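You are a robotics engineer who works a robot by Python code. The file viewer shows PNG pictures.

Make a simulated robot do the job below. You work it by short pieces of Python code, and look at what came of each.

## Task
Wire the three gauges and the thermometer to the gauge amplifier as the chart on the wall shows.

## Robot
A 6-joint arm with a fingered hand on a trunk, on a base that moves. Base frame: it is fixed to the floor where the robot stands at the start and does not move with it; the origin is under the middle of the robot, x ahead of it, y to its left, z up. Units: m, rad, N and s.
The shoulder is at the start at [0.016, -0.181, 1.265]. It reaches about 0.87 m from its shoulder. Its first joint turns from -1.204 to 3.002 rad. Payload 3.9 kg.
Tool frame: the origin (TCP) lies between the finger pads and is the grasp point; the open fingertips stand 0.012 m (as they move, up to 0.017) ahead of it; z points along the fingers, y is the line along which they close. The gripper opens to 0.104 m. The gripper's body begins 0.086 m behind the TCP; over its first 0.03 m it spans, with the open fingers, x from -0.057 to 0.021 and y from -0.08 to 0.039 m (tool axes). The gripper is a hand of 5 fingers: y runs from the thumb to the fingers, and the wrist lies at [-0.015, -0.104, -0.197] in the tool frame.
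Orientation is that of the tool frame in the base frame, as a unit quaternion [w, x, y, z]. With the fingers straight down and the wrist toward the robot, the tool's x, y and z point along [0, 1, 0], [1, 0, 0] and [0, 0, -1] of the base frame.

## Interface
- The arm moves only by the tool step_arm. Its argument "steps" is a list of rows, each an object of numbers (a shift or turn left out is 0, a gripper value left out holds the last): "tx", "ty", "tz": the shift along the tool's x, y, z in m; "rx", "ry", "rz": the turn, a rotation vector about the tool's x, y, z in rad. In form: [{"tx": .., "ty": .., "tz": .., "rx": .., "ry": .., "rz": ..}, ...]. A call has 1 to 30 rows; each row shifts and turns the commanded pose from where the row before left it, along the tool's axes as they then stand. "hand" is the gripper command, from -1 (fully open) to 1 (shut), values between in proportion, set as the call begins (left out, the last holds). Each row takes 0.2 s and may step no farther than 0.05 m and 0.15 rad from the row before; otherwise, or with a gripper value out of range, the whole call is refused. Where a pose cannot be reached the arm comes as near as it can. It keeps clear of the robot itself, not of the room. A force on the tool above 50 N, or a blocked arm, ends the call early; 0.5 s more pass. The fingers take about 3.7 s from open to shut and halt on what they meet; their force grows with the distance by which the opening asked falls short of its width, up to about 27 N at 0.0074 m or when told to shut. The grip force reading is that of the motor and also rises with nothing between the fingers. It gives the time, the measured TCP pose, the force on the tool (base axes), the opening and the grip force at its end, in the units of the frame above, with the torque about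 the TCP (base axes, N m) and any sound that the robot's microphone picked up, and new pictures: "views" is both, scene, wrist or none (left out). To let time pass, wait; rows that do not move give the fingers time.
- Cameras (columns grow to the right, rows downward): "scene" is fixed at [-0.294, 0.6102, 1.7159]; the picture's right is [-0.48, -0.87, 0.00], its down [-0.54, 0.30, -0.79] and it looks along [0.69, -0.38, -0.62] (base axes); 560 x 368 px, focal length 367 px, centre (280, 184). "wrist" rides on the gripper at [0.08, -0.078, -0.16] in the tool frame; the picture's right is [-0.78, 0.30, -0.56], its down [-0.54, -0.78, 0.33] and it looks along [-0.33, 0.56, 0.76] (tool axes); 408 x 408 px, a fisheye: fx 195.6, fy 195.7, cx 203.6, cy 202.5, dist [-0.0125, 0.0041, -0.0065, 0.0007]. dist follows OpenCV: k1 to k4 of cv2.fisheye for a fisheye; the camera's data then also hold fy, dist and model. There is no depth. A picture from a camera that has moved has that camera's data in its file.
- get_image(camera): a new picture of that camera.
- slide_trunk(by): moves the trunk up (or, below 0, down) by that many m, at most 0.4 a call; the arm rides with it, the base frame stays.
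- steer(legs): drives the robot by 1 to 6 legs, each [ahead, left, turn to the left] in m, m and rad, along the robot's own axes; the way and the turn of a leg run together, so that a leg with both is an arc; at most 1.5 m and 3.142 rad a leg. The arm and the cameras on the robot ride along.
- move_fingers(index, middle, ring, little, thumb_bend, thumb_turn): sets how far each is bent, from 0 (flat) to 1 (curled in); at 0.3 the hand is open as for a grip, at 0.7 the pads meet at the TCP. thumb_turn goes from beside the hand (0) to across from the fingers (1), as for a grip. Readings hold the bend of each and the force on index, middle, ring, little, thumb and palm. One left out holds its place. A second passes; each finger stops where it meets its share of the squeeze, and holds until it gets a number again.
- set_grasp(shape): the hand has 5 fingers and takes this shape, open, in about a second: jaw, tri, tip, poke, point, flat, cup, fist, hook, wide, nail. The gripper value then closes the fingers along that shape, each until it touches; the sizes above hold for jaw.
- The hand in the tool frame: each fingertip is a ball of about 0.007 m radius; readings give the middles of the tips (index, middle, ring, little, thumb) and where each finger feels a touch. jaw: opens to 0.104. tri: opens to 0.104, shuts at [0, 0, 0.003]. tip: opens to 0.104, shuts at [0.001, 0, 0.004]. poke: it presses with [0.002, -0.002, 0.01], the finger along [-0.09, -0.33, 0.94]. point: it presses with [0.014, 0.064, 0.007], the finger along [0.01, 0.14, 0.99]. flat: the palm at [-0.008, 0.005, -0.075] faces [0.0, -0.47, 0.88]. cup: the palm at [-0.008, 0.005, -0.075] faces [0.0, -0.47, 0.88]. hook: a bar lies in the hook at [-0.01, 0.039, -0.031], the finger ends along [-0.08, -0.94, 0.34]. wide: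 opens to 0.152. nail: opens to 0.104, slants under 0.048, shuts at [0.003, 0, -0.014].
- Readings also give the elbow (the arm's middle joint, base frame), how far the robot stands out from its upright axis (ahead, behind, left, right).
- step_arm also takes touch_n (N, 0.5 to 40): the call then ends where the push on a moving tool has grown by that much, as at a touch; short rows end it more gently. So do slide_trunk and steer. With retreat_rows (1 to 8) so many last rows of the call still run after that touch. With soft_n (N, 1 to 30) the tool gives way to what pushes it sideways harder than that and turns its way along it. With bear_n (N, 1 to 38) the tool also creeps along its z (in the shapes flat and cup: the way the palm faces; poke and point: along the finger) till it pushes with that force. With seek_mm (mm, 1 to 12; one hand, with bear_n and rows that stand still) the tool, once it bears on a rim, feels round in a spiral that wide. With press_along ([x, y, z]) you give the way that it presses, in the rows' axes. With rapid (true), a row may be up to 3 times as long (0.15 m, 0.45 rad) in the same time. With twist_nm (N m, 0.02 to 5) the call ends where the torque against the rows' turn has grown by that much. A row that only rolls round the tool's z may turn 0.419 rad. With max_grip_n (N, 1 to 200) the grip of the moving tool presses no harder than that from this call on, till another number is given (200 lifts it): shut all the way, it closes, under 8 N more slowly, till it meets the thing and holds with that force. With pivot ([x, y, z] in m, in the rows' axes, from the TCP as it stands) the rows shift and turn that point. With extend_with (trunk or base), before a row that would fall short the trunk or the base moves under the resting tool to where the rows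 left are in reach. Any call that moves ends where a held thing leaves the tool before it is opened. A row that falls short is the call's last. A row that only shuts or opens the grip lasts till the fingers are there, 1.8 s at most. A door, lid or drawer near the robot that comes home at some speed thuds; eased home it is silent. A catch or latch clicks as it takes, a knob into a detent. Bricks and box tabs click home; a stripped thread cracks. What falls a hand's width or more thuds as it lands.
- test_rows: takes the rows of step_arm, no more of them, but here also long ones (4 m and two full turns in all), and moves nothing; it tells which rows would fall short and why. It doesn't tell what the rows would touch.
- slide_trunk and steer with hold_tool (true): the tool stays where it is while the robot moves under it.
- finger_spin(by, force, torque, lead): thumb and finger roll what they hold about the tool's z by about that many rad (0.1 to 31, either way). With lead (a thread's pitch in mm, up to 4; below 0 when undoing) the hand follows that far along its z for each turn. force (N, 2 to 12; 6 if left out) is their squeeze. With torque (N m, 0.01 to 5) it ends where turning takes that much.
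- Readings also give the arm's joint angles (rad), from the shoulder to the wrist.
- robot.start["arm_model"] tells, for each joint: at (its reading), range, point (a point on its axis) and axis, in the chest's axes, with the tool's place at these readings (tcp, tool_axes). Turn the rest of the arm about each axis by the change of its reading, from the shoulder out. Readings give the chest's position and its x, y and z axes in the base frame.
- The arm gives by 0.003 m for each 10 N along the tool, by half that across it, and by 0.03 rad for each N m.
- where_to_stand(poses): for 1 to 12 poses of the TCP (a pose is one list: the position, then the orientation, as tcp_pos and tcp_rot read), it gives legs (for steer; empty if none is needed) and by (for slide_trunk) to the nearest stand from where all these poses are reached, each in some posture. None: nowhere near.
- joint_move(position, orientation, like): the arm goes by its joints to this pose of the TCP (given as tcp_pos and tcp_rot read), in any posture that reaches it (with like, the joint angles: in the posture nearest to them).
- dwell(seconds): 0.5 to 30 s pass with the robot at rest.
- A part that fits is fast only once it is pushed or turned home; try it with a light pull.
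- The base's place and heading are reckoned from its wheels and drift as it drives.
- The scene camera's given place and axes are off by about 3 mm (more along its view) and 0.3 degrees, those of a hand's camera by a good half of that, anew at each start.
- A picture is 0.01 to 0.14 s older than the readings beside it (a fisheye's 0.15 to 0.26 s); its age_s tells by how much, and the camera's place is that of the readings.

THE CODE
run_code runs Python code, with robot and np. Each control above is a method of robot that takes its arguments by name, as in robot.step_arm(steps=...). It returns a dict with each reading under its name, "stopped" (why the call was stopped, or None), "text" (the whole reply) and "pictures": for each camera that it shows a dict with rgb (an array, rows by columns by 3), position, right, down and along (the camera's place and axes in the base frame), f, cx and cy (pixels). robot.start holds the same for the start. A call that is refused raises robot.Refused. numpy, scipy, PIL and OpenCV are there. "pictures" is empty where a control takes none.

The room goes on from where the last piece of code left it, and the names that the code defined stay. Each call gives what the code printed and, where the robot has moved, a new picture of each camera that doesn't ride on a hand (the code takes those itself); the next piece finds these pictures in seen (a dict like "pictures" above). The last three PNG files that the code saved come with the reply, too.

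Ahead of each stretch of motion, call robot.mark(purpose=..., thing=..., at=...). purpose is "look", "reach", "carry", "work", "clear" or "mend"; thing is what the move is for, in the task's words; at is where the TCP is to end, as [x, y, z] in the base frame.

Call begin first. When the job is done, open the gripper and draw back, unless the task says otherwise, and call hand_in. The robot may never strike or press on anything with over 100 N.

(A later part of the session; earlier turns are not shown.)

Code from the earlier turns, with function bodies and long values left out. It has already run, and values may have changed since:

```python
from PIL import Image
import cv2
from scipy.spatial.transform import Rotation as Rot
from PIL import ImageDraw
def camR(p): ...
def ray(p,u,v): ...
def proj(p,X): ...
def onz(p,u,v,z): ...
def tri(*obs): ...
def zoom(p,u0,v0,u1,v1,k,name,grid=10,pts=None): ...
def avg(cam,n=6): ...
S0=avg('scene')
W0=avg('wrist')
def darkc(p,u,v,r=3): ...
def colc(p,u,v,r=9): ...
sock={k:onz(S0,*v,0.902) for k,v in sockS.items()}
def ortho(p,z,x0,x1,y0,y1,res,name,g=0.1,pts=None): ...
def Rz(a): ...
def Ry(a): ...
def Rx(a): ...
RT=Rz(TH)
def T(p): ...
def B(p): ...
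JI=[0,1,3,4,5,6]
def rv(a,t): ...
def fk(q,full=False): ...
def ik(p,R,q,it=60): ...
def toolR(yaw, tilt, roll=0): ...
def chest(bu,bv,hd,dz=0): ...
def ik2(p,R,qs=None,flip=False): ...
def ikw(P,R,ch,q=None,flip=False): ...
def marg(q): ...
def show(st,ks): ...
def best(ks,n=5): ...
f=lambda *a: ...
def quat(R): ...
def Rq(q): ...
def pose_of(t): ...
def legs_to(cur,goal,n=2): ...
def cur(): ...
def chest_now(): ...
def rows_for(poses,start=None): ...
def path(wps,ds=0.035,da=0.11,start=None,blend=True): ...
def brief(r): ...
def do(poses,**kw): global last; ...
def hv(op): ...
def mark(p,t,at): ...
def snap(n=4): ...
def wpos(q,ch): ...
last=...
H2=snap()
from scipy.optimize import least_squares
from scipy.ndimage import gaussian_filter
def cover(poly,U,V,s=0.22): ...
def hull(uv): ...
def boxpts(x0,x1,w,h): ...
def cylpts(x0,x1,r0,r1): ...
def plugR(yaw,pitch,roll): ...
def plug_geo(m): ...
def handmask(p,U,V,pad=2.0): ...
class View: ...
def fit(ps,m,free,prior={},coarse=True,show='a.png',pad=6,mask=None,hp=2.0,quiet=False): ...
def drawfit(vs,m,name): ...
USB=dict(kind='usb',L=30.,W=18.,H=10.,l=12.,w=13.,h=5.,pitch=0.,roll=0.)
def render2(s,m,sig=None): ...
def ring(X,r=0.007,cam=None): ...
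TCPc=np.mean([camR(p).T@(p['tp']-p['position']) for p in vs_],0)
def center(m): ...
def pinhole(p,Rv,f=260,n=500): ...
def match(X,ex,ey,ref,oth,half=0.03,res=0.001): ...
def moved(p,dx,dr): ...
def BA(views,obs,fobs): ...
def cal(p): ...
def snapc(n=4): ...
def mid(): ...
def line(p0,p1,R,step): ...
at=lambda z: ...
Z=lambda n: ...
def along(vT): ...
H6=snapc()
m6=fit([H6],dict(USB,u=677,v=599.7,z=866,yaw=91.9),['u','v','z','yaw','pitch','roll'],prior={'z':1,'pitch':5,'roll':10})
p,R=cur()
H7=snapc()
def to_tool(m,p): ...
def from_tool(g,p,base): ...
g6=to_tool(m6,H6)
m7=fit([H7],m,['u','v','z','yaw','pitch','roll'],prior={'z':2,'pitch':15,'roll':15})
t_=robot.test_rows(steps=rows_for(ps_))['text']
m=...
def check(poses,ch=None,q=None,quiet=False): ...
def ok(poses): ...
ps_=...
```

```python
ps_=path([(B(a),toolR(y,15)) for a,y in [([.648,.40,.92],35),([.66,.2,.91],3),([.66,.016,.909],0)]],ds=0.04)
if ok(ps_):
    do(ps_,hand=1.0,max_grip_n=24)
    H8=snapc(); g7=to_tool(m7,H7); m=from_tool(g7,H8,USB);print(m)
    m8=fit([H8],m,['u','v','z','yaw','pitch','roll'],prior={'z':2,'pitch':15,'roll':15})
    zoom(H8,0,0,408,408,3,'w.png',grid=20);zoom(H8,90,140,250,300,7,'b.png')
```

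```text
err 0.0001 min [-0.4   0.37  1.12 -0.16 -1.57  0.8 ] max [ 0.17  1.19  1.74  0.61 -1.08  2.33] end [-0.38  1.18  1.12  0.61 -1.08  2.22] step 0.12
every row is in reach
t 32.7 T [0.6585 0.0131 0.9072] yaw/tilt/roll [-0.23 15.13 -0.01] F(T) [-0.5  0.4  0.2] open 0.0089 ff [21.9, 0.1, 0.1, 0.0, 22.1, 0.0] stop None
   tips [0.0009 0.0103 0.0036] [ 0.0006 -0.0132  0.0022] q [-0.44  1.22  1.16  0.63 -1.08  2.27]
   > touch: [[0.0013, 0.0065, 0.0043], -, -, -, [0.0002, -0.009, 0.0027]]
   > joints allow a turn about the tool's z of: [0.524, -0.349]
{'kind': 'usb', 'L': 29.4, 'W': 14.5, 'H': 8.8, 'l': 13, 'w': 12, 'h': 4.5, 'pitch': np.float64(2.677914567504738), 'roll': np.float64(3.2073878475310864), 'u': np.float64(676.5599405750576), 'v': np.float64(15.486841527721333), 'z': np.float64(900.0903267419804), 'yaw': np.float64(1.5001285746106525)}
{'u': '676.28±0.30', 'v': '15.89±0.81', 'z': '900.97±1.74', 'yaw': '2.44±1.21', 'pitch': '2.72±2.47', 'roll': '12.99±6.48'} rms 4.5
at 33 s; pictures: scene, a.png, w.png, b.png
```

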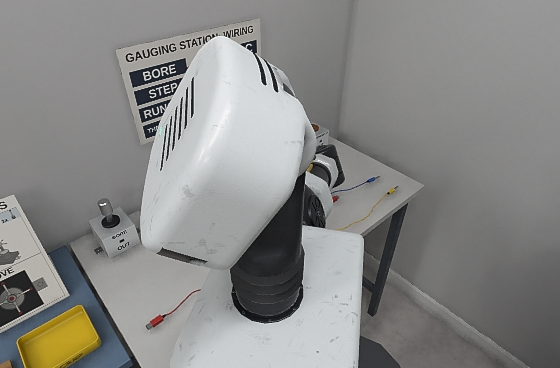

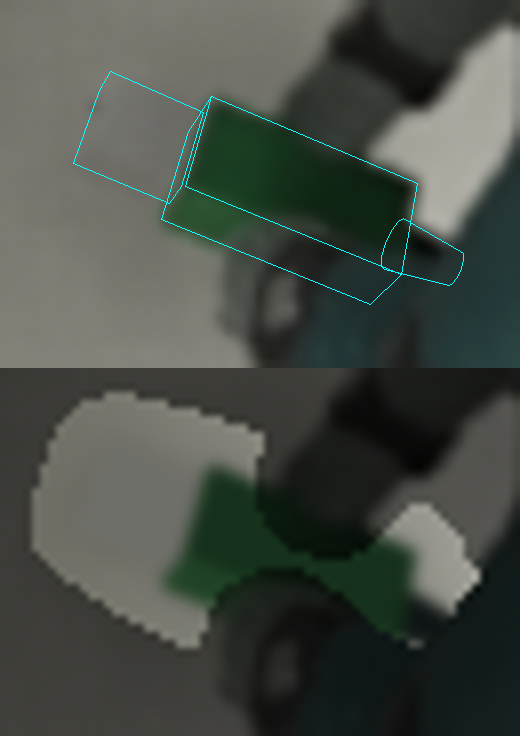

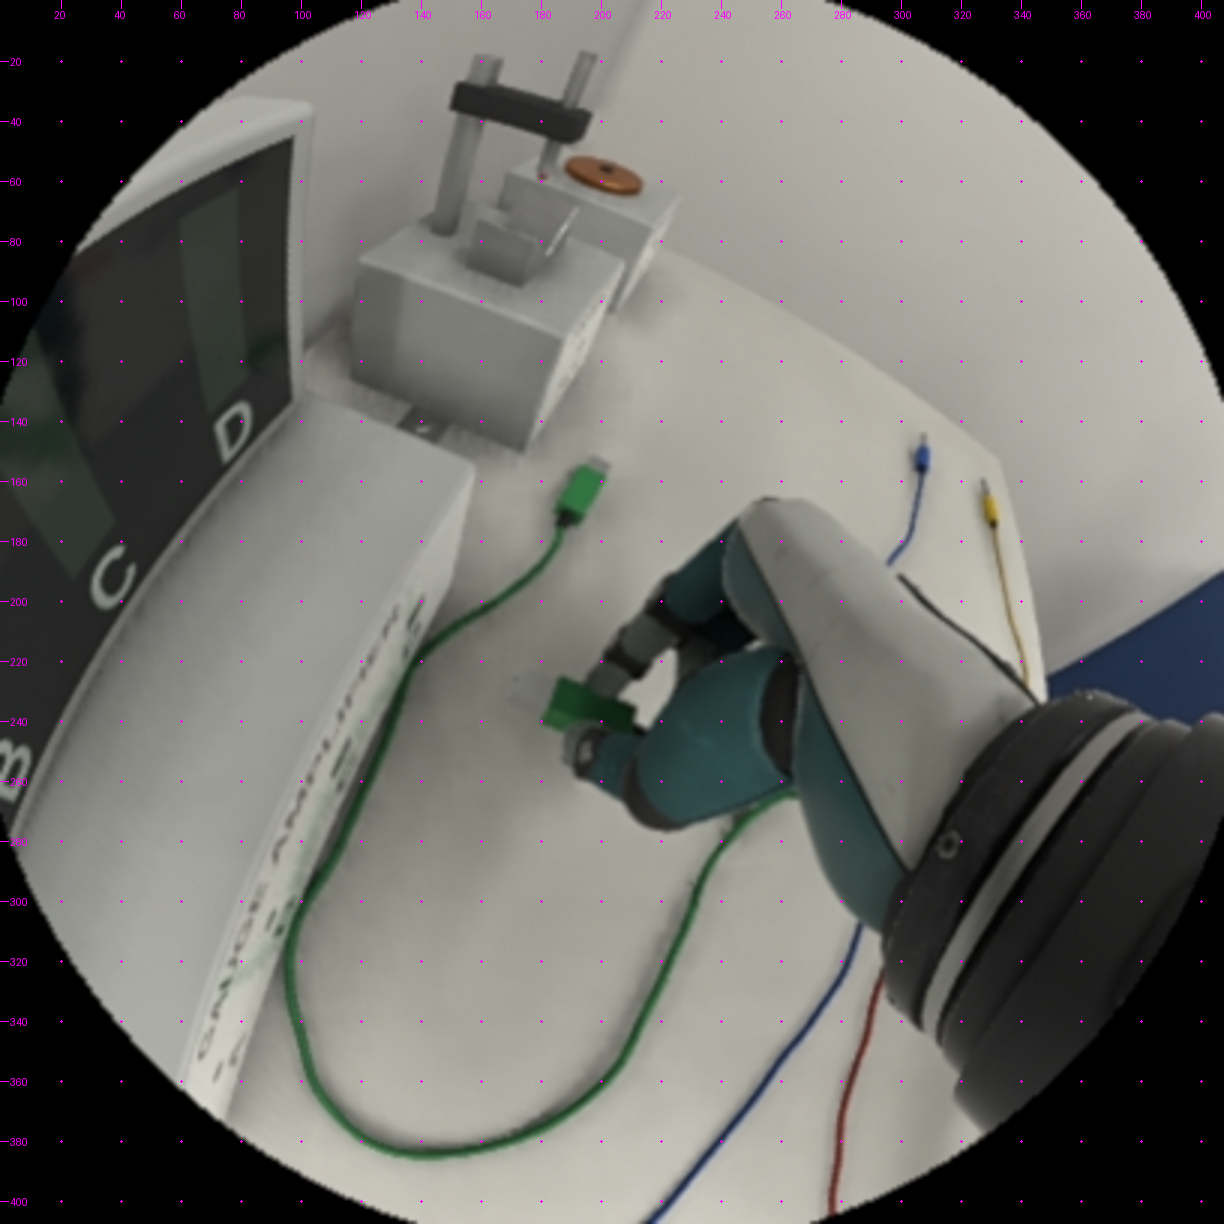

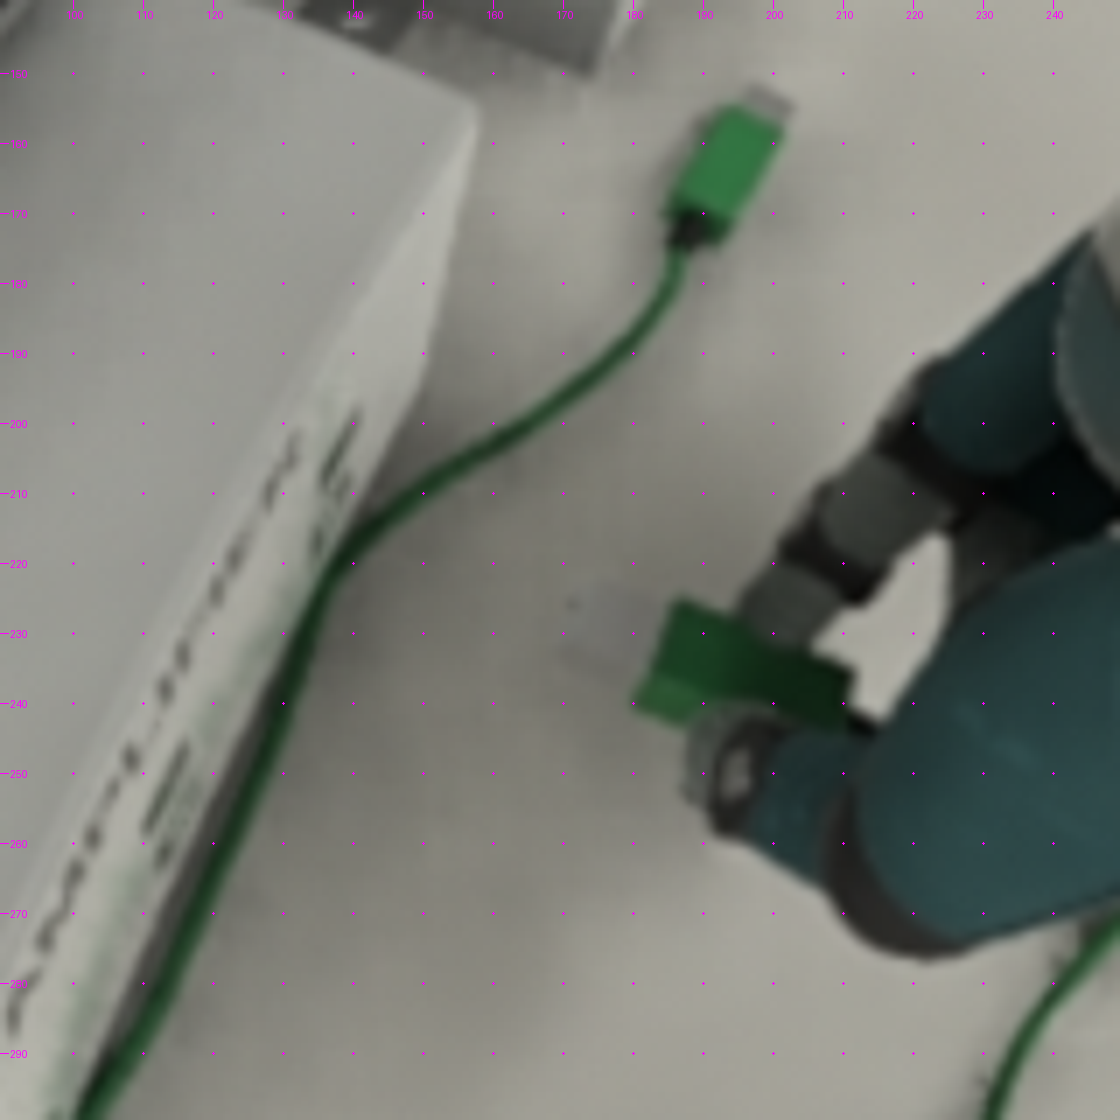

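```python
def faceview(p,u0,v0,v1,z0,z1,res,name,yaw=0,vc=None,g=0.01,gain=None):
    vs=np.arange(v1,v0,-res);zs=np.arange(z1,z0,-res);V,Zz=np.meshgrid(vs,zs);vc=(v0+v1)/2 if vc is None else vc
    P=np.stack([u0-np.tan(np.radians(yaw))*(V-vc),V,Zz],-1)@RT.T;uv=proj(p,P).astype(np.float32)
    a=cv2.remap(p['f32'].astype(np.float32),uv[...,0],uv[...,1],cv2.INTER_CUBIC)
    lo,hi=np.percentile(a,[0.5,99.8]);a=((a-lo)/(hi-lo)*255).clip(0,255).astype(np.uint8)
    im=Image.fromarray(a);d=ImageDraw.Draw(im)
    for z in np.arange(np.ceil(z0/g)*g,z1,g):
        d.text((2,(z1-z)/res-5),'%.0f'%(z*1000),fill=(255,0,255))
        for v in np.arange(np.ceil(v0/g)*g,v1,g):
            x=(v1-v)/res;y=(z1-z)/res;d.ellipse([x-1,y-1,x+1,y+1],fill=(255,0,255));d.text((x-8,2),'%.0f'%(v*1000),fill=(255,0,255))
    if name: im.save(name)
    return im
for k,uv in (('D',(138.2,203.7)),('C',(113.2,252.3)),('B',(90,306)),('A',(72.7,357))): print(k,T(onz(H8,*uv,0.903)),T(onz(H8,*uv,0.907)))
print(T(onz(H8,158,155.5,.935)),T(onz(H8,149.5,195,.8615)),T(H8['position']))
faceview(H8,0.7335,-0.04,0.24,0.845,0.95,0.0002,'a.png',yaw=1.0,vc=0.012)
faceview(S0,0.7336,0.27,0.58,0.845,0.95,0.00022,'b.png')
faceview(H2 and cal(H2),0.722,0.48,0.60,0.845,0.95,0.00016,'c.png')
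```

```text
D [0.7295 0.0093 0.903 ] [0.7287 0.0112 0.907 ]
C [0.7288 0.0648 0.903 ] [0.728  0.0655 0.907 ]
B [0.7278 0.1194 0.903 ] [0.727  0.1189 0.907 ]
A [0.7266 0.1749 0.903 ] [0.7259 0.1731 0.907 ]
[ 0.7314 -0.0318  0.935 ] [ 0.7303 -0.0284  0.8615] [0.6948 0.0937 1.0818]
at 33 s; pictures: a.png, b.png, c.png
```

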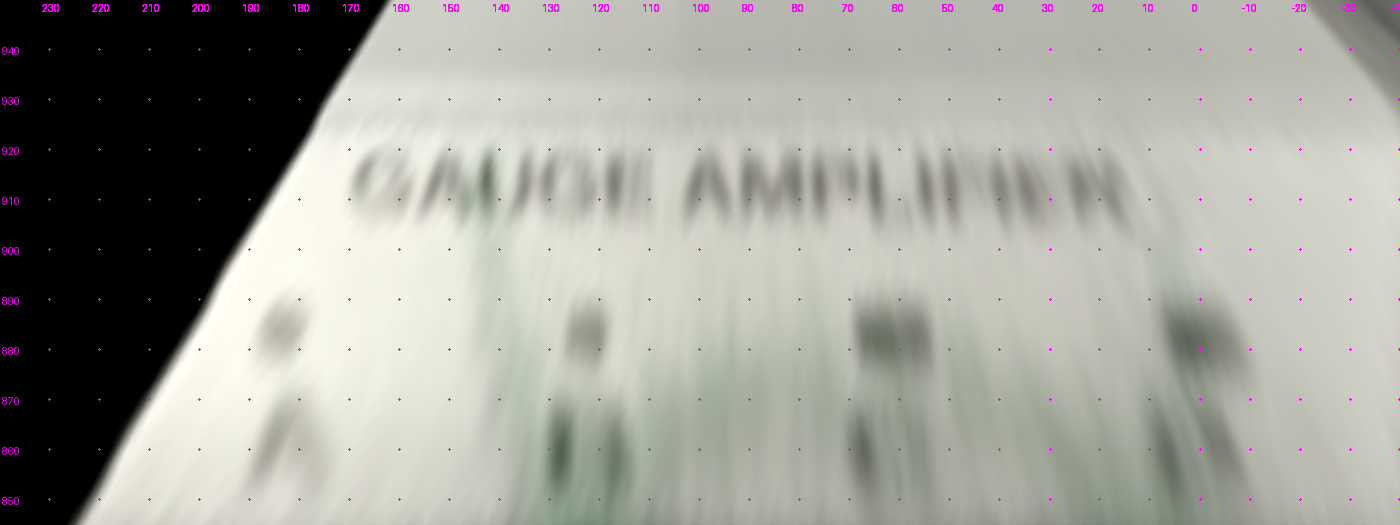

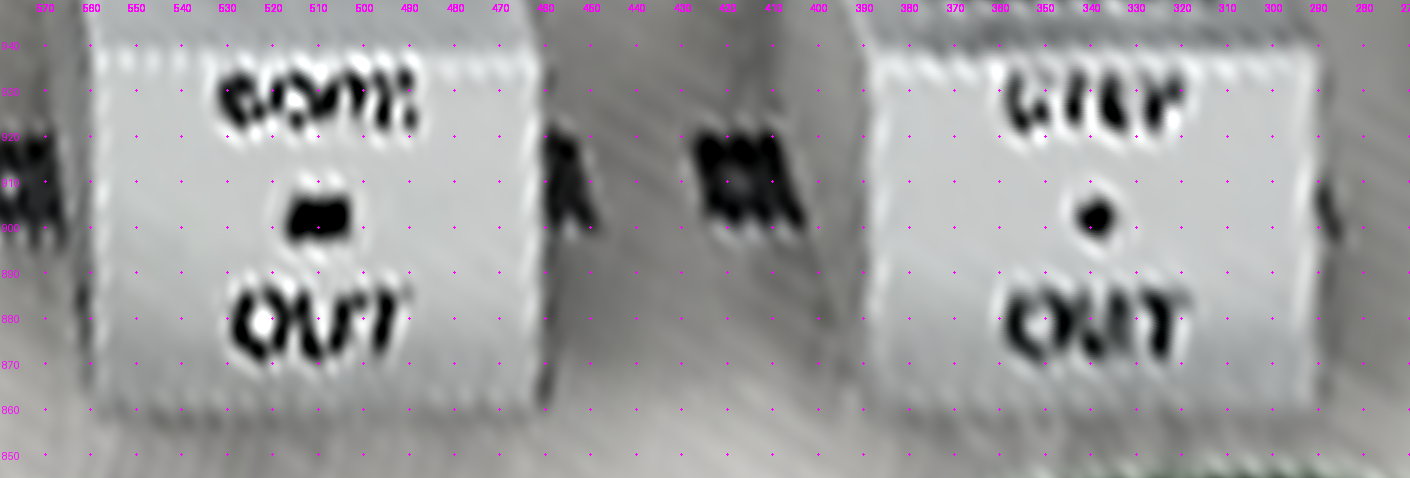

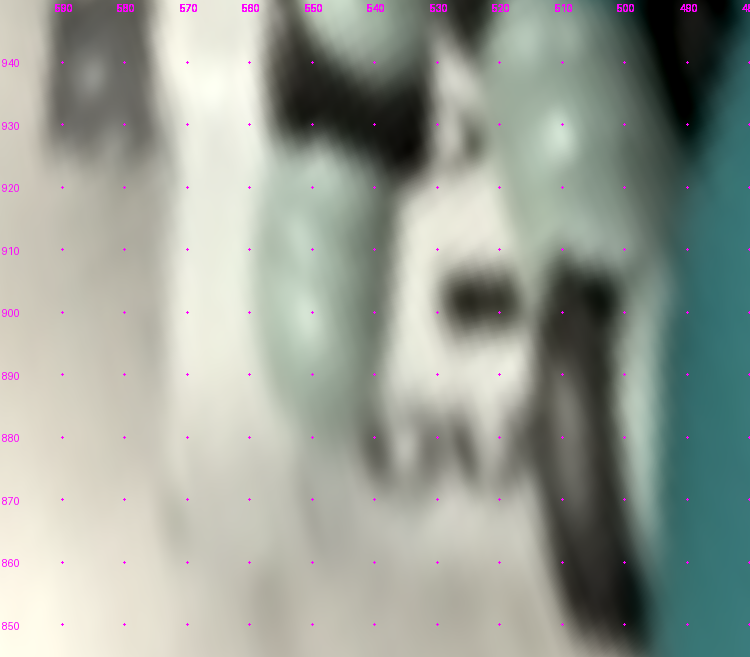

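```python
m8=fit([H8],dict(m8,roll=6,z=900.4,pitch=2.2),['u','v','z','yaw','pitch','roll'],prior={'z':1,'pitch':3,'roll':2.5},coarse=False,show=None)
def tip_of(m): R,o,*_=plug_geo(m); return o+R[:,0]*m['l']/1000
def tool_for(g,base,tipT,yaw,pitch=0,roll=0):
    Rp=plugR(yaw,pitch,roll); R=Rp@g[1].T; o=B(tipT)-Rp[:,0]*base['l']/1000; return o-R@g[0],R
print(T(tip_of(m8)))
g8=to_tool(m8,H8); SD=np.array([0.7294,0.0094,0.9033]); FY=1.0; nT=np.array([np.cos(np.radians(FY)),np.sin(np.radians(FY)),0])
ps_=path([tool_for(g8,USB,SD-0.012*nT,FY)],ds=0.008,da=0.03)
if ok(ps_):
    do(ps_); H9=snapc(6); m=from_tool(g8,H9,USB); print(T(tip_of(m)))
    m9=fit([H9],m,['u','v','z','yaw','pitch','roll'],prior={'z':1,'pitch':3,'roll':2.5},coarse=False);print(T(tip_of(m9)))
    zoom(H9,115,170,225,300,9,'b.png',pts=[proj(H9,B(SD)),proj(H9,B(SD+[-.001,.0552,0])),proj(H9,tip_of(m9)+B(nT)*0.012)])
```

```text
{'u': '676.25±0.23', 'v': '15.73±0.50', 'z': '900.56±0.95', 'yaw': '2.60±0.96', 'pitch': '3.06±1.77', 'roll': '7.71±2.38'} rms 4.6
[0.6892 0.0163 0.9013]
err 0.0001 min [-0.34  0.96  0.75  0.16 -1.18  1.95] max [ 0.14  1.16  1.1   0.57 -1.1   2.2 ] end [ 0.14  0.96  0.75  0.16 -1.17  1.95] step 0.10
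every row is in reach
t 35.1 T [0.6885 0.0132 0.9118] yaw/tilt/roll [-0.05 12.68 -7.88] F(T) [-0.3 -0.6  0.8] open 0.0089 ff [21.9, 0.0, 0.1, 0.0, 21.9, 0.1] stop None
   tips [0.0009 0.0103 0.0036] [ 0.0006 -0.0132  0.0022] q [ 0.07  0.98  0.84  0.2  -1.21  1.99]
   > touch: [[0.0015, 0.0056, 0.0033], -, -, -, [0.001, -0.0091, 0.0031]]
   > joints allow a turn about the tool's z of: [0.175, -1.222]
[0.7186 0.0148 0.9053]
{'u': '705.45±0.29', 'v': '14.98±0.64', 'z': '905.16±0.92', 'yaw': '1.31±1.18', 'pitch': '-1.06±1.77', 'roll': '1.15±2.42'} rms 6.2
[0.7184 0.0153 0.9049]
at 35 s; pictures: scene, a.png, b.png
```

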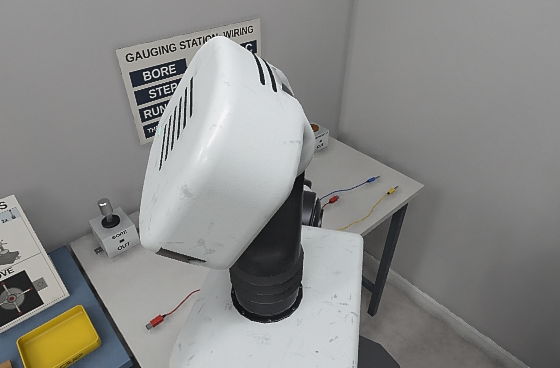

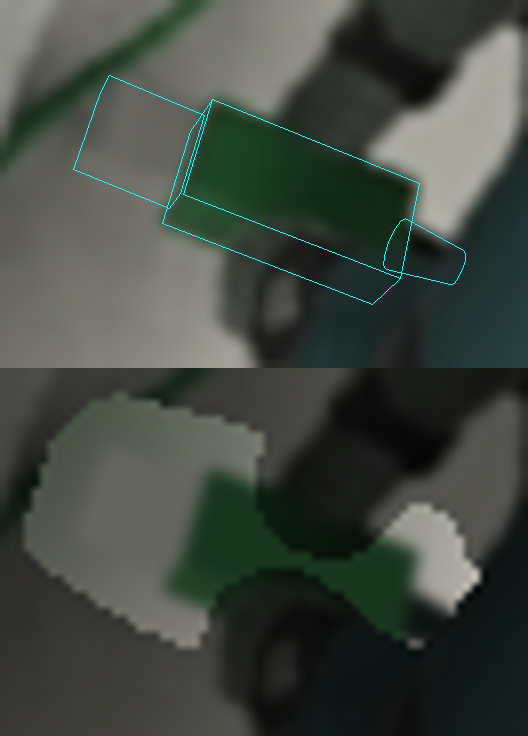

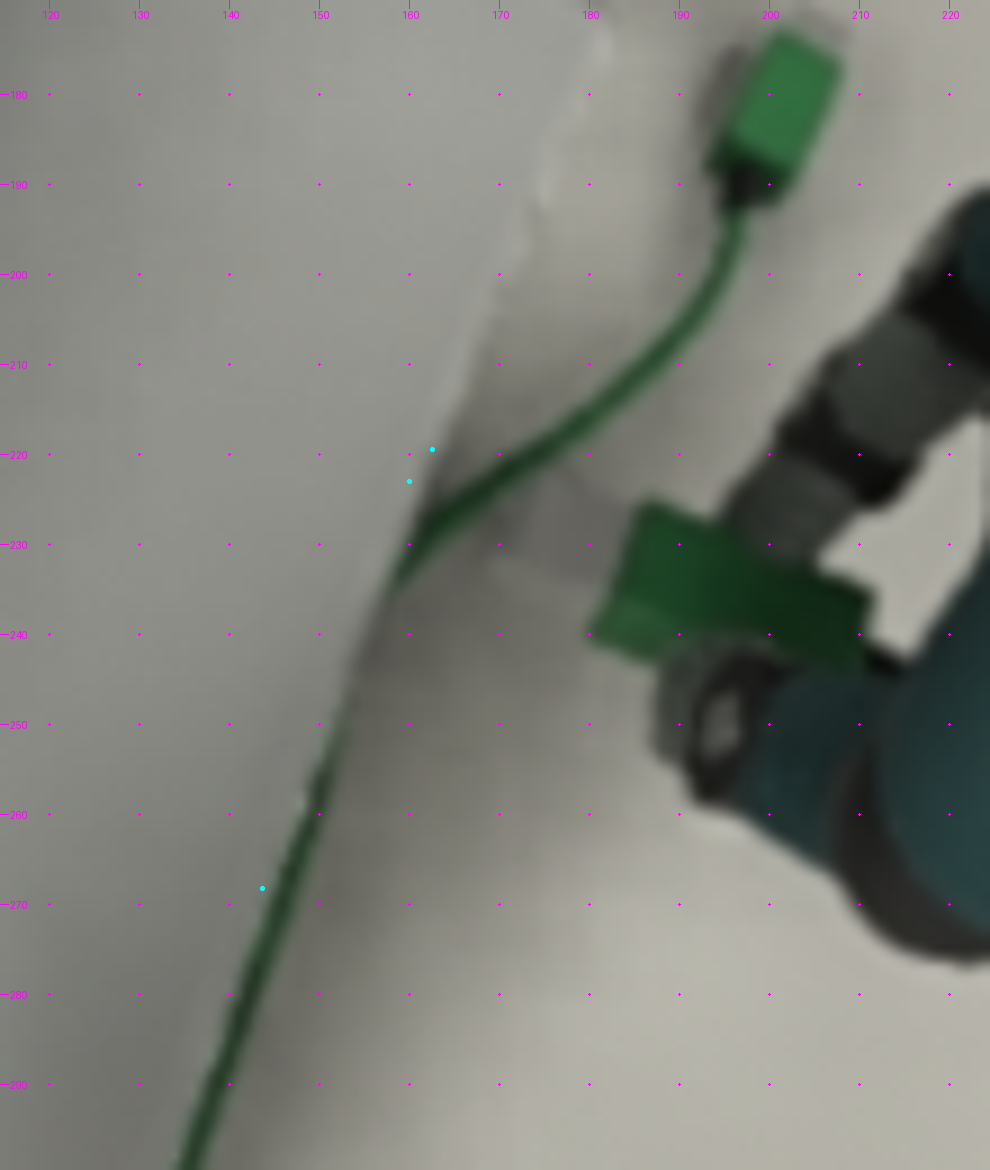

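```python
for p,uv in ((H8,(193,164)),(H9,(201,182))):
    c=T(onz(p,*uv,0.866))*1000; mgR=fit([p],dict(USB,u=c[0],v=c[1]-15,z=866,yaw=-90),['u','v','yaw'],show=None,coarse=False)
g9=to_tool(m9,H9); gg=((g8[0]+g9[0])/2,Rot.from_matrix([g8[1],g9[1]]).mean().as_matrix())
def tipnow(g,base,p=None):
    P,R=(p['tp'],p['tR']) if p else cur(); return T(P+R@(g[0]+g[1][:,0]*base['l']/1000))
def shift(dT,step=0.003,**kw):
    P,R=cur(); return do(line(P,P+B(dT),R,step),**kw)
d=SD-0.005*nT-tipnow(gg,USB,H9);print(d)
shift(d,0.002); H10=snapc(2); print(tipnow(gg,USB),tipnow(gg,USB,H10))
```

```text
{'u': '696.51±0.31', 'v': '-118.24±0.39', 'yaw': '-92.70±0.80'} rms 4.1
{'u': '697.19±0.38', 'v': '-117.27±0.45', 'yaw': '-93.39±0.97'} rms 4.6
[ 0.0059 -0.0057 -0.0018]
t 36.5 T [0.6946 0.0056 0.9086] yaw/tilt/roll [-0.17 12.45 -7.96] F(T) [ 0.7 -0.2 -0.2] open 0.0089 ff [21.8, 0.1, 0.0, 0.1, 22.0, 0.0] stop None
   tips [0.0009 0.0103 0.0036] [ 0.0006 -0.0132  0.0022] q [ 0.17  0.96  0.72  0.14 -1.16  1.94]
   > touch: [[0.0014, 0.0059, 0.0039], -, -, -, [0.0004, -0.0087, 0.003]]
   > joints allow a turn about the tool's z of: [0.175, -1.396]
[0.7238 0.0064 0.9012] [0.7238 0.0082 0.9013]
at 37 s; pictures: scene
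```

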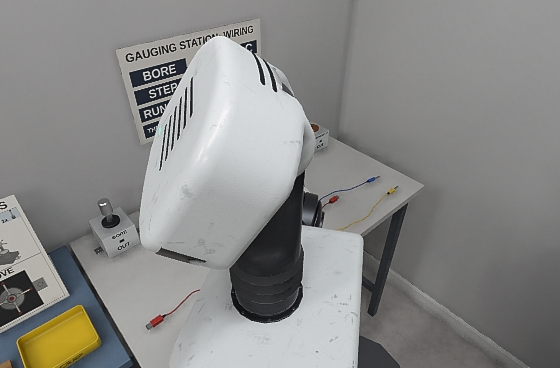

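```python
print(T(onz(H8,97,134,.937)),T(onz(H8,45,200,.937)),T(onz(H8,119.5,86,.937)),T(onz(H8,187,113,.937)),T(onz(H8,174.5,150.5,.8595)),T(onz(H8,208,88,.937)))
for p in (H6,H7,H8,H9,H10):
    r_=p['raw'];a=r_['position']+camR(r_)@TCPc; print(T(p['tp']),T(a-p['tp'])*2000)
SV={k:T(v)[1] for k,v in sock.items()}
BOXES=[([.7336,SV[k]-.049,.859],[.843,SV[k]+.049,.938]) for k in('BORE','STEP','RUNOUT','THERM')]+[([.7336,-.046,.859],[.86,.200,.938]),([.808,-.036,.938],[.83,.19,1.04])]
BAD=[([.755,SV[k]-.035,.938],[.84,SV[k]+.035,1.06 if k!='THERM' else .95]) for k in('BORE','STEP','RUNOUT','THERM')]
REG=dict(yaw=1.0,a=np.array([.7336,SV['D'],0.]),b=np.array([.7294,.0094,0.]))   # map point a is at b in the present frame
def m2c(X): return (np.array(X)-REG['a'])@Rz(np.radians(REG['yaw'])).T+REG['b']
def c2m(X): return (np.array(X)-REG['b'])@Rz(np.radians(REG['yaw']))+REG['a']
uu,vv=np.meshgrid(np.arange(408.),np.arange(408.))
_x=(uu-203.6)/195.6;_y=(vv-202.5)/195.7;_td=np.hypot(_x,_y);_tt=np.linspace(0,1.5,500);_k=W0['dist']
_t=np.interp(_td,_tt*(1+_k[0]*_tt**2+_k[1]*_tt**4+_k[2]*_tt**6+_k[3]*_tt**8),_tt); RAYS=np.stack([_x/_td*np.sin(_t),_y/_td*np.sin(_t),np.cos(_t)],-1)
HM=np.zeros((408,408),np.uint8);cv2.fillPoly(HM,[np.array([(245,160),(275,160),(345,222),(408,232),(408,408),(335,390),(290,340),(282,305),(262,275),(222,290),(180,275),(175,248),(150,232),(155,210),(192,215),(205,195)])],1)
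HM|=(_td>0.99).astype(np.uint8); HM=cv2.dilate(HM,np.ones((11,11),np.uint8))>0
def depth(p):
    o=c2m(T(p['position']));D=RAYS@camR(p).T;d=D@RT@Rz(np.radians(REG['yaw']))
    t=(0.863-o[2])/d[...,2];X=o+d*t[...,None]; good=(t>0)&(X[...,0]>.29)&(X[...,0]<.9)&(X[...,1]>-.48)&(X[...,1]<.66); t=np.where(good,t,5.)
    for j,(lo,hi) in enumerate(BOXES+BAD):
        a=(np.array(lo)-o)/d;b=(np.array(hi)-o)/d;t0=np.minimum(a,b).max(-1);t1=np.maximum(a,b).min(-1);h=(t0<t1)&(t0>0)&(t0<t);t=np.where(h,t0,t);good=np.where(h,j<len(BOXES),good)
    return p['position']+D*t[...,None],good,t
def vo(ref,p,show=None,excl=None):
    X,good,t=depth(ref); jump=(cv2.dilate(t,np.ones((13,13)))/cv2.erode(t,np.ones((13,13))))>1.17
    def prep(a):
        g=np.log(a.mean(2)+10); g=g-gaussian_filter(g,3.5); return (128+g*260).clip(0,255).astype(np.uint8)
    g0=prep(ref['f32']); msk=cv2.erode(good.astype(np.uint8),np.ones((9,9)))&~HM&~jump
    if excl is not None: msk&=~excl(X@RT)
    c=cv2.goodFeaturesToTrack(g0,90,0.012,7,mask=msk.astype(np.uint8),blockSize=7)[:,0]; Xi=X[c[:,1].astype(int),c[:,0].astype(int)]
    uv=proj(p,Xi).round().astype(int).clip(0,407);k=~HM[uv[:,1],uv[:,0]]; _,_,t2=depth(p); k&=np.abs(t2[uv[:,1],uv[:,0]]-np.linalg.norm(Xi-p['position'],axis=1))<0.006; c=c[k];Xi=Xi[k]
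    gy,gx=np.gradient(g0.astype(float)); S=[cv2.blur(a,(11,11)) for a in(gx*gx,gx*gy,gy*gy)]; Wm=[]
    for u,v in c.astype(int):
        w,V=np.linalg.eigh([[S[0][v,u],S[1][v,u]],[S[1][v,u],S[2][v,u]]]); Wm.append(V@np.diag(1/np.sqrt(0.2**2+3/np.maximum(w,1e-3)))@V.T)
    Wm=np.array(Wm); x=np.zeros(6)
    def pose(x):
        dR=Rot.from_rotvec(B(np.radians(x[3:]))).as_matrix();q=dict(p);q['tp']=p['tp']+B(x[:3])/1000;q['tR']=dR@p['tR'];Rc=dR@camR(p)
        q.update(position=q['tp']+dR@(p['position']-p['tp']),right=Rc[:,0],down=Rc[:,1],along=Rc[:,2]);return q
    for it in range(3):
        q=pose(x);m=proj(q,X).astype(np.float32);g1=prep(cv2.remap(p['f32'].astype(np.float32),m[...,0],m[...,1],cv2.INTER_CUBIC).clip(0,255))
        c1,st,er=cv2.calcOpticalFlowPyrLK(g0,g1,c[:,None].copy(),None,winSize=(13,13),maxLevel=1 if it==0 else 0);c1=c1[:,0]
        k=(st[:,0]>0)&(np.linalg.norm(c1-c,axis=1)<(6 if it==0 else 2.5)); ob=np.stack([cv2.remap(m[...,i],c1[None,:,0],c1[None,:,1],cv2.INTER_LINEAR)[0] for i in(0,1)],1)
        def f(x):
            e=np.einsum('nij,nj->ni',Wm[k],proj(pose(x),Xi[k])-ob[k]);n=np.linalg.norm(e,axis=1)[:,None]+1e-9;e=e*np.sqrt(2*np.log1p(n**2/2))/n
            return np.r_[e.ravel(),x/[1.2,1.2,1.2,.12,.12,.12]]
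        r=least_squares(f,x);x=r.x
    sd=np.sqrt(np.diag(np.linalg.inv(r.jac.T@r.jac))); q=pose(x); e=np.linalg.norm(proj(q,Xi[k])-ob[k],axis=1)
    print('vo',np.round(x,2),'sd',np.round(sd,2),'n',k.sum(),'med px %.2f'%np.median(e))
    if show: zoom(p,0,0,408,408,3,show,grid=0,pts=ob[k][e<0.7])
    return q
V9=vo(H8,H9,'a.png');V10=vo(H8,H10);V10b=vo(V9,H10)
for p in (V9,V10,V10b):print(tipnow(gg,USB,p))
```

```text
[ 0.8011 -0.0233  0.937 ] [0.7983 0.0624 0.937 ] [ 0.8401 -0.1186  0.937 ] [ 0.7331 -0.1163  0.937 ] [ 0.7328 -0.1201  0.8595] [ 0.7326 -0.2122  0.937 ]
[0.6754 0.5825 0.8728] [-0.0075 -0.3598  0.982 ]
[0.6445 0.5627 0.9307] [-0.0125 -0.5617  1.8605]
[0.6596 0.0139 0.9069] [ 2.1033  1.746  -0.659 ]
[0.6893 0.0142 0.9124] [1.5641 2.0126 1.2825]
[0.6946 0.0075 0.9087] [-0.0212  3.7243  0.2635]
vo [ 2.95 -0.08 -1.65  0.04  0.2   0.1 ] sd [0.13 0.18 0.25 0.09 0.1  0.08] n 14 med px 0.51
vo [ 0.27 -0.43  2.02  0.02  0.    0.04] sd [0.31 0.47 0.31 0.11 0.11 0.11] n 4 med px 0.98
vo [ 2.47  2.2   1.99  0.19  0.04 -0.02] sd [0.14 0.17 0.23 0.09 0.09 0.07] n 17 med px 1.31
[0.7215 0.015  0.9034]
[0.7241 0.0078 0.9033]
[0.7263 0.0105 0.9033]
at 37 s; pictures: a.png
```

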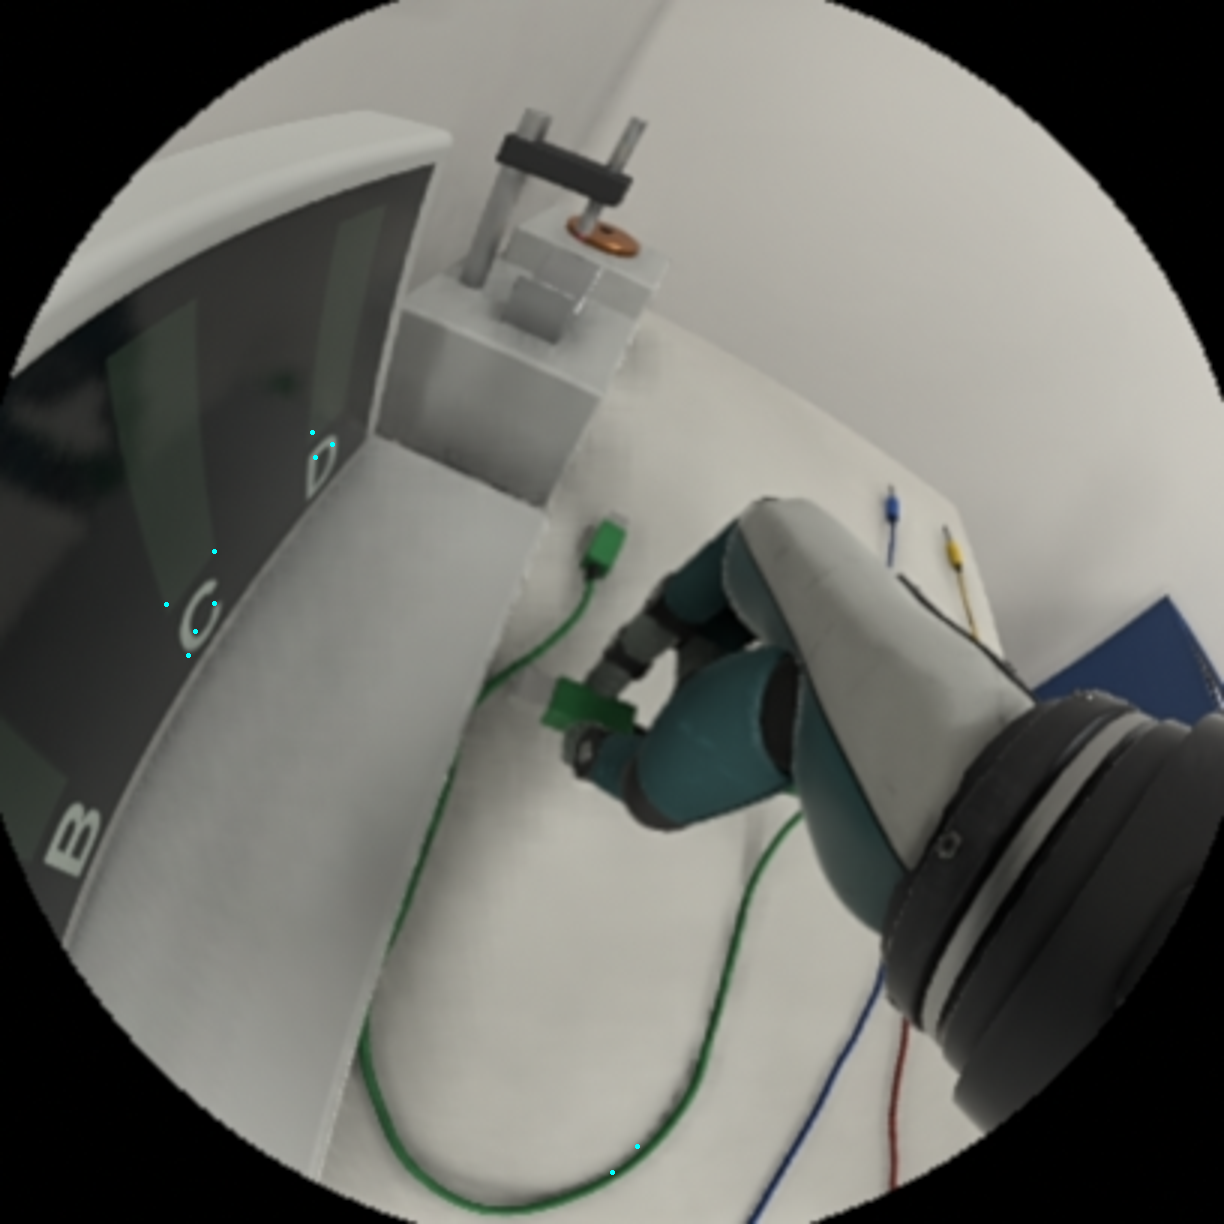

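```python
BOXES=[([.7336,SV[k]-.049,.859],[.843,SV[k]+.049,.9365]) for k in('BORE','STEP','RUNOUT','THERM')]+[([.7336,-.046,.859],[.86,.200,.9365]),([.8036,-.040,.9365],[.83,.194,1.04])]
HM=np.zeros((408,408),np.uint8);cv2.fillPoly(HM,[np.array([(245,163),(275,163),(345,226),(408,236),(408,408),(335,390),(290,340),(286,305),(262,272),(222,285),(183,268),(177,246),(160,234),(166,217),(195,219),(212,195)])],1)
HM|=(_td>1.06).astype(np.uint8); HM[:3]=1;HM[-3:]=1;HM[:,:3]=1;HM[:,-3:]=1; HM=cv2.dilate(HM,np.ones((9,9),np.uint8))>0
def vo(ref,p,show=None,excl=None,sp=1.2,quiet=False):
    X,good,t=depth(ref); dj=np.zeros_like(t,bool); dj[1:]|=np.abs(np.diff(np.log(t),axis=0))>0.04; dj[:,1:]|=np.abs(np.diff(np.log(t),axis=1))>0.04
    jump=cv2.dilate(dj.astype(np.uint8),np.ones((11,11),np.uint8))>0
    def prep(a):
        g=np.log(a.min(2)+10); g=g-gaussian_filter(g,3.0); return (128+g*220).clip(0,255).astype(np.uint8)
    g0=prep(ref['f32']); msk=good&~HM&~jump
    if excl is not None: msk&=~excl(X@RT)
    c=cv2.goodFeaturesToTrack(g0,140,0.004,6,mask=msk.astype(np.uint8),blockSize=7)[:,0]; Xi=X[c[:,1].astype(int),c[:,0].astype(int)]
    uv=proj(p,Xi).round().astype(int).clip(0,407);k=~HM[uv[:,1],uv[:,0]]; _,_,t2=depth(p); k&=np.abs(t2[uv[:,1],uv[:,0]]/np.linalg.norm(Xi-p['position'],axis=1)-1)<0.03; c=c[k];Xi=Xi[k]
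    dr=Xi-ref['position'];dr/=np.linalg.norm(dr,axis=1)[:,None]; ep=proj(p,Xi+dr*0.003)-proj(p,Xi)
    gy,gx=np.gradient(g0.astype(float)); S=[cv2.blur(a,(11,11)) for a in(gx*gx,gx*gy,gy*gy)]; Wm=[]
    for (u,v),e_ in zip(c.astype(int),ep):
        w,V=np.linalg.eigh([[S[0][v,u],S[1][v,u]],[S[1][v,u],S[2][v,u]]]); C=V@np.diag(0.2**2+(4+0.01*w[1])/np.maximum(w,1e-3))@V.T+np.outer(e_,e_); Wm.append(np.linalg.cholesky(np.linalg.inv(C)).T)
    Wm=np.array(Wm); x=np.zeros(6)
    def pose(x):
        dR=Rot.from_rotvec(B(np.radians(x[3:]))).as_matrix();q=dict(p);q['tp']=p['tp']+B(x[:3])/1000;q['tR']=dR@p['tR'];Rc=dR@camR(p)
        q.update(position=q['tp']+dR@(p['position']-p['tp']),right=Rc[:,0],down=Rc[:,1],along=Rc[:,2]);return q
    for it in range(4):
        q=pose(x);m=proj(q,X).astype(np.float32);g1=prep(cv2.remap(p['f32'].astype(np.float32),m[...,0],m[...,1],cv2.INTER_CUBIC).clip(0,255))
        c1,st,er=cv2.calcOpticalFlowPyrLK(g0,g1,c[:,None].copy(),None,winSize=(13,13),maxLevel=1 if it==0 else 0);c1=c1[:,0]
        k=(st[:,0]>0)&(np.linalg.norm(c1-c,axis=1)<(6 if it==0 else 3)); ob=np.stack([cv2.remap(np.ascontiguousarray(m[...,i]),c1[None,:,0].copy(),c1[None,:,1].copy(),cv2.INTER_LINEAR)[0] for i in(0,1)],1)
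        def f(x):
            e=np.einsum('nij,nj->ni',Wm[k],proj(pose(x),Xi[k])-ob[k])
            if it: n=np.linalg.norm(e,axis=1)[:,None]+1e-9;e=e*np.sqrt(2*np.log1p(n**2/2))/n
            else: n=np.linalg.norm(e,axis=1)[:,None];e=e/(1+n**2)**.25
            return np.r_[e.ravel(),x/[sp,sp,sp,.12,.12,.12]]
        r=least_squares(f,x);x=r.x
    sd=np.sqrt(np.diag(np.linalg.inv(r.jac.T@r.jac))); q=pose(x); e=np.linalg.norm(proj(q,Xi[k])-ob[k],axis=1)
    if not quiet: print('vo',np.round(x,2),'sd',np.round(sd,2),'n',k.sum(),'med px %.2f'%np.median(e))
    if show: zoom(p,0,0,408,408,3,show,grid=0,pts=ob[k][e<0.7])
    return q
V9=vo(H8,H9);V10=vo(H8,H10,'a.png');V10b=vo(V9,H10)
for p in (V9,V10,V10b):print(tipnow(gg,USB,p))
```

```text
vo [ 0.73 -1.31 -1.5  -0.1   0.17 -0.1 ] sd [0.17 0.15 0.13 0.04 0.06 0.04] n 53 med px 0.97
vo [ 0.75  0.73  1.3   0.03  0.06 -0.09] sd [0.18 0.15 0.15 0.04 0.06 0.04] n 42 med px 0.88
vo [ 0.67  0.54  1.17  0.05  0.09 -0.04] sd [0.07 0.1  0.07 0.04 0.04 0.03] n 63 med px 0.53
[0.7192 0.0137 0.9035]
[0.7246 0.0089 0.9026]
[0.7245 0.0088 0.9024]
at 37 s; pictures: a.png
```

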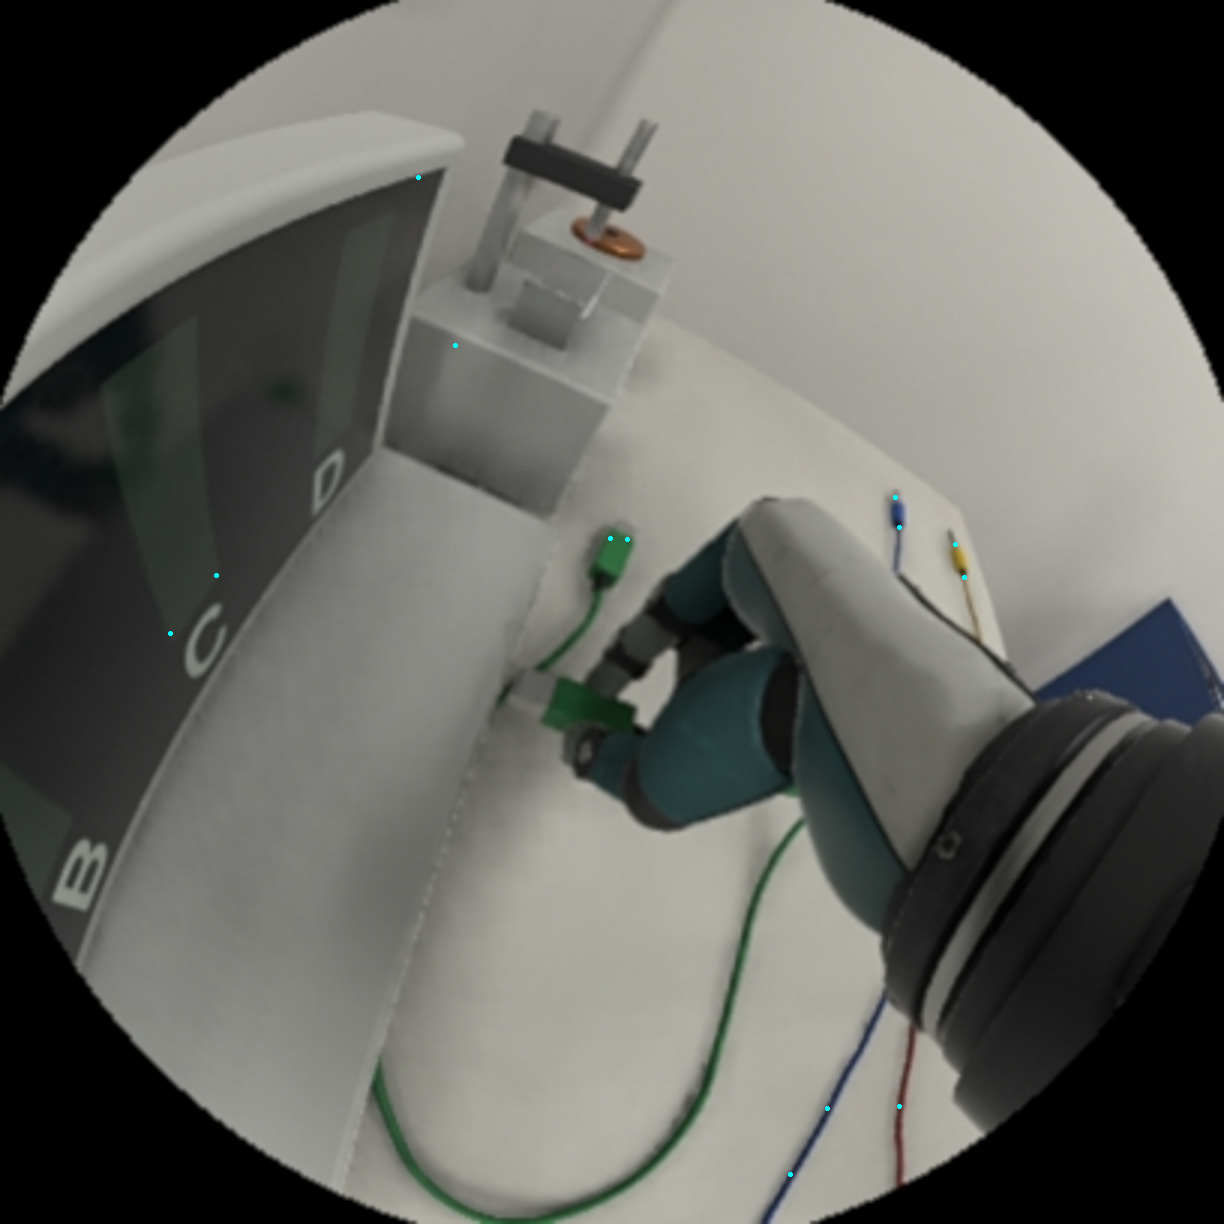

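```python
mark('work','green lead into socket D',cur()[0]+B(nT)*0.017)
P,R=cur(); d=SD-0.002*nT-tipnow(gg,USB,V10); P1=P+B(d)
do(line(P,P1,R,0.0012)+line(P1,P1+B(nT)*0.011,R,0.001),touch_n=3)
H11=snapc(); V11=vo(V10,H11); print(tipnow(gg,USB,V11))
m=from_tool(gg,V11,USB); m11=fit([V11],m,['u','v','z','yaw','pitch','roll'],prior={'z':1,'pitch':3,'roll':2.5},coarse=False,show=None);print(T(tip_of(m11)))
def pair(a,b,name='a.png',box=(150,205,230,270),k=10):
    i1=zoom(a,*box,k,None);i2=zoom(b,*box,k,None);o=Image.new('RGB',(i1.width*2,i1.height));o.paste(i1,(0,0));o.paste(i2,(i1.width,0));o=Image.fromarray((255*(np.array(o)/200.).clip(0,1)**0.8).astype(np.uint8));o.save(name)
pair(H10,H11)
```

```text
t 38.7 T [0.7013 0.0059 0.9104] yaw/tilt/roll [-0.17 12.45 -7.96] F(T) [-1.8  0.5  0.3] open 0.0086 ff [22.1, 0.0, 0.0, 0.0, 22.4, 0.0] stop stopped in row 8: the force on the tool changed by as much as was asked; the commanded pose now lies on the row's line, as far along as the tool got
   tips [0.0019 0.0095 0.0039] [ 0.0003 -0.0129  0.0028] q [ 0.25  0.94  0.64  0.1  -1.13  1.9 ]
   > touch: [[0.0014, 0.0059, 0.0039], -, -, -, [0.0008, -0.0094, 0.0032]]
   > joints allow a turn about the tool's z of: [0.0, -1.396]
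   > stopped in row 8: the force on the tool changed by as much as was asked; the commanded pose now lies on the row's line, as far along as the tool got
vo [ 1.69  1.1   0.16  0.02  0.06 -0.07] sd [0.07 0.1  0.08 0.04 0.04 0.04] n 52 med px 0.33
[0.7322 0.0087 0.9031]
{'u': '719.53±0.31', 'v': '8.80±0.65', 'z': '903.81±0.95', 'yaw': '2.12±1.24', 'pitch': '-0.77±1.82', 'roll': '1.90±2.41'} rms 6.6
[0.7325 0.0093 0.9036]
at 39 s; pictures: scene, a.png
```

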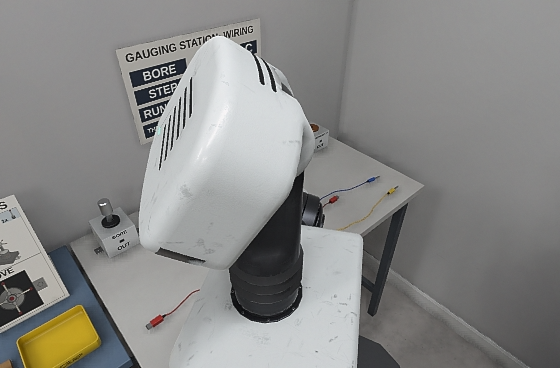

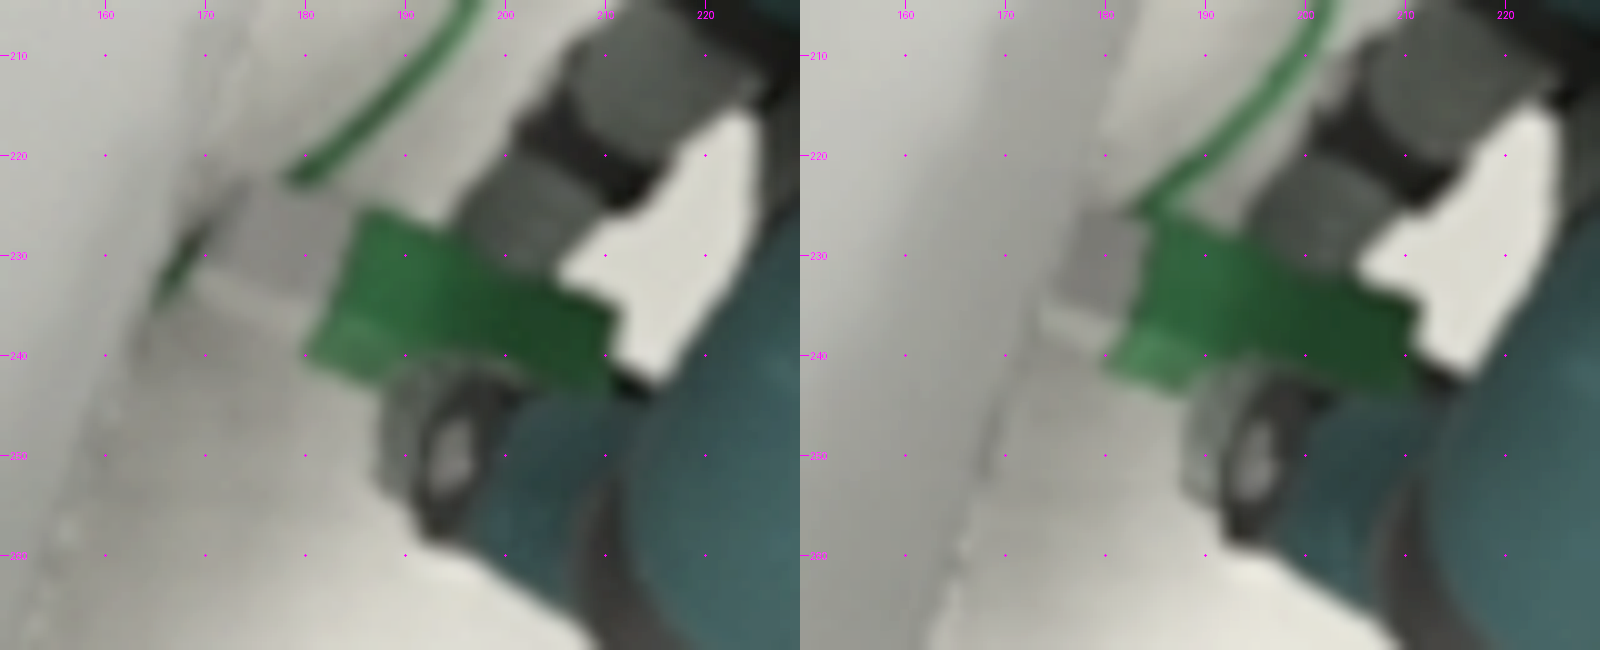

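```python
P,R=cur(); P1=P+B([0.0003,0.0016,0])
do(line(P,P1,R,0.001)+line(P1,P1+B(nT)*0.008,R,0.0008),touch_n=6)
H12=snapc(); V12=vo(V11,H12); print(tipnow(gg,USB,V12)); pair(H11,H12)
```

```text
t 41.6 T [0.7064 0.0068 0.9103] yaw/tilt/roll [-0.2  12.35 -7.83] F(T) [-3.4  0.2  2.1] open 0.0088 ff [23.0, 0.0, 0.0, 0.0, 23.2, 0.0] stop stopped in row 12: the force on the tool changed by as much as was asked; the commanded pose now lies on the row's line, as far along as the tool got
   tips [0.0017 0.0101 0.0033] [-0.002  -0.0127  0.0013] q [ 0.34  0.92  0.55  0.05 -1.09  1.87]
   > touch: [[0.0006, 0.0056, 0.0035], -, -, -, [0.0007, -0.0092, 0.0024]]
   > joints allow a turn about the tool's z of: [0.0, -1.396]
   > stopped in row 12: the force on the tool changed by as much as was asked; the commanded pose now lies on the row's line, as far along as the tool got
vo [ 1.27  0.9   0.6  -0.03  0.19 -0.12] sd [0.07 0.08 0.09 0.04 0.04 0.03] n 60 med px 0.64
[0.7369 0.0093 0.9036]
at 42 s; pictures: scene, a.png
```

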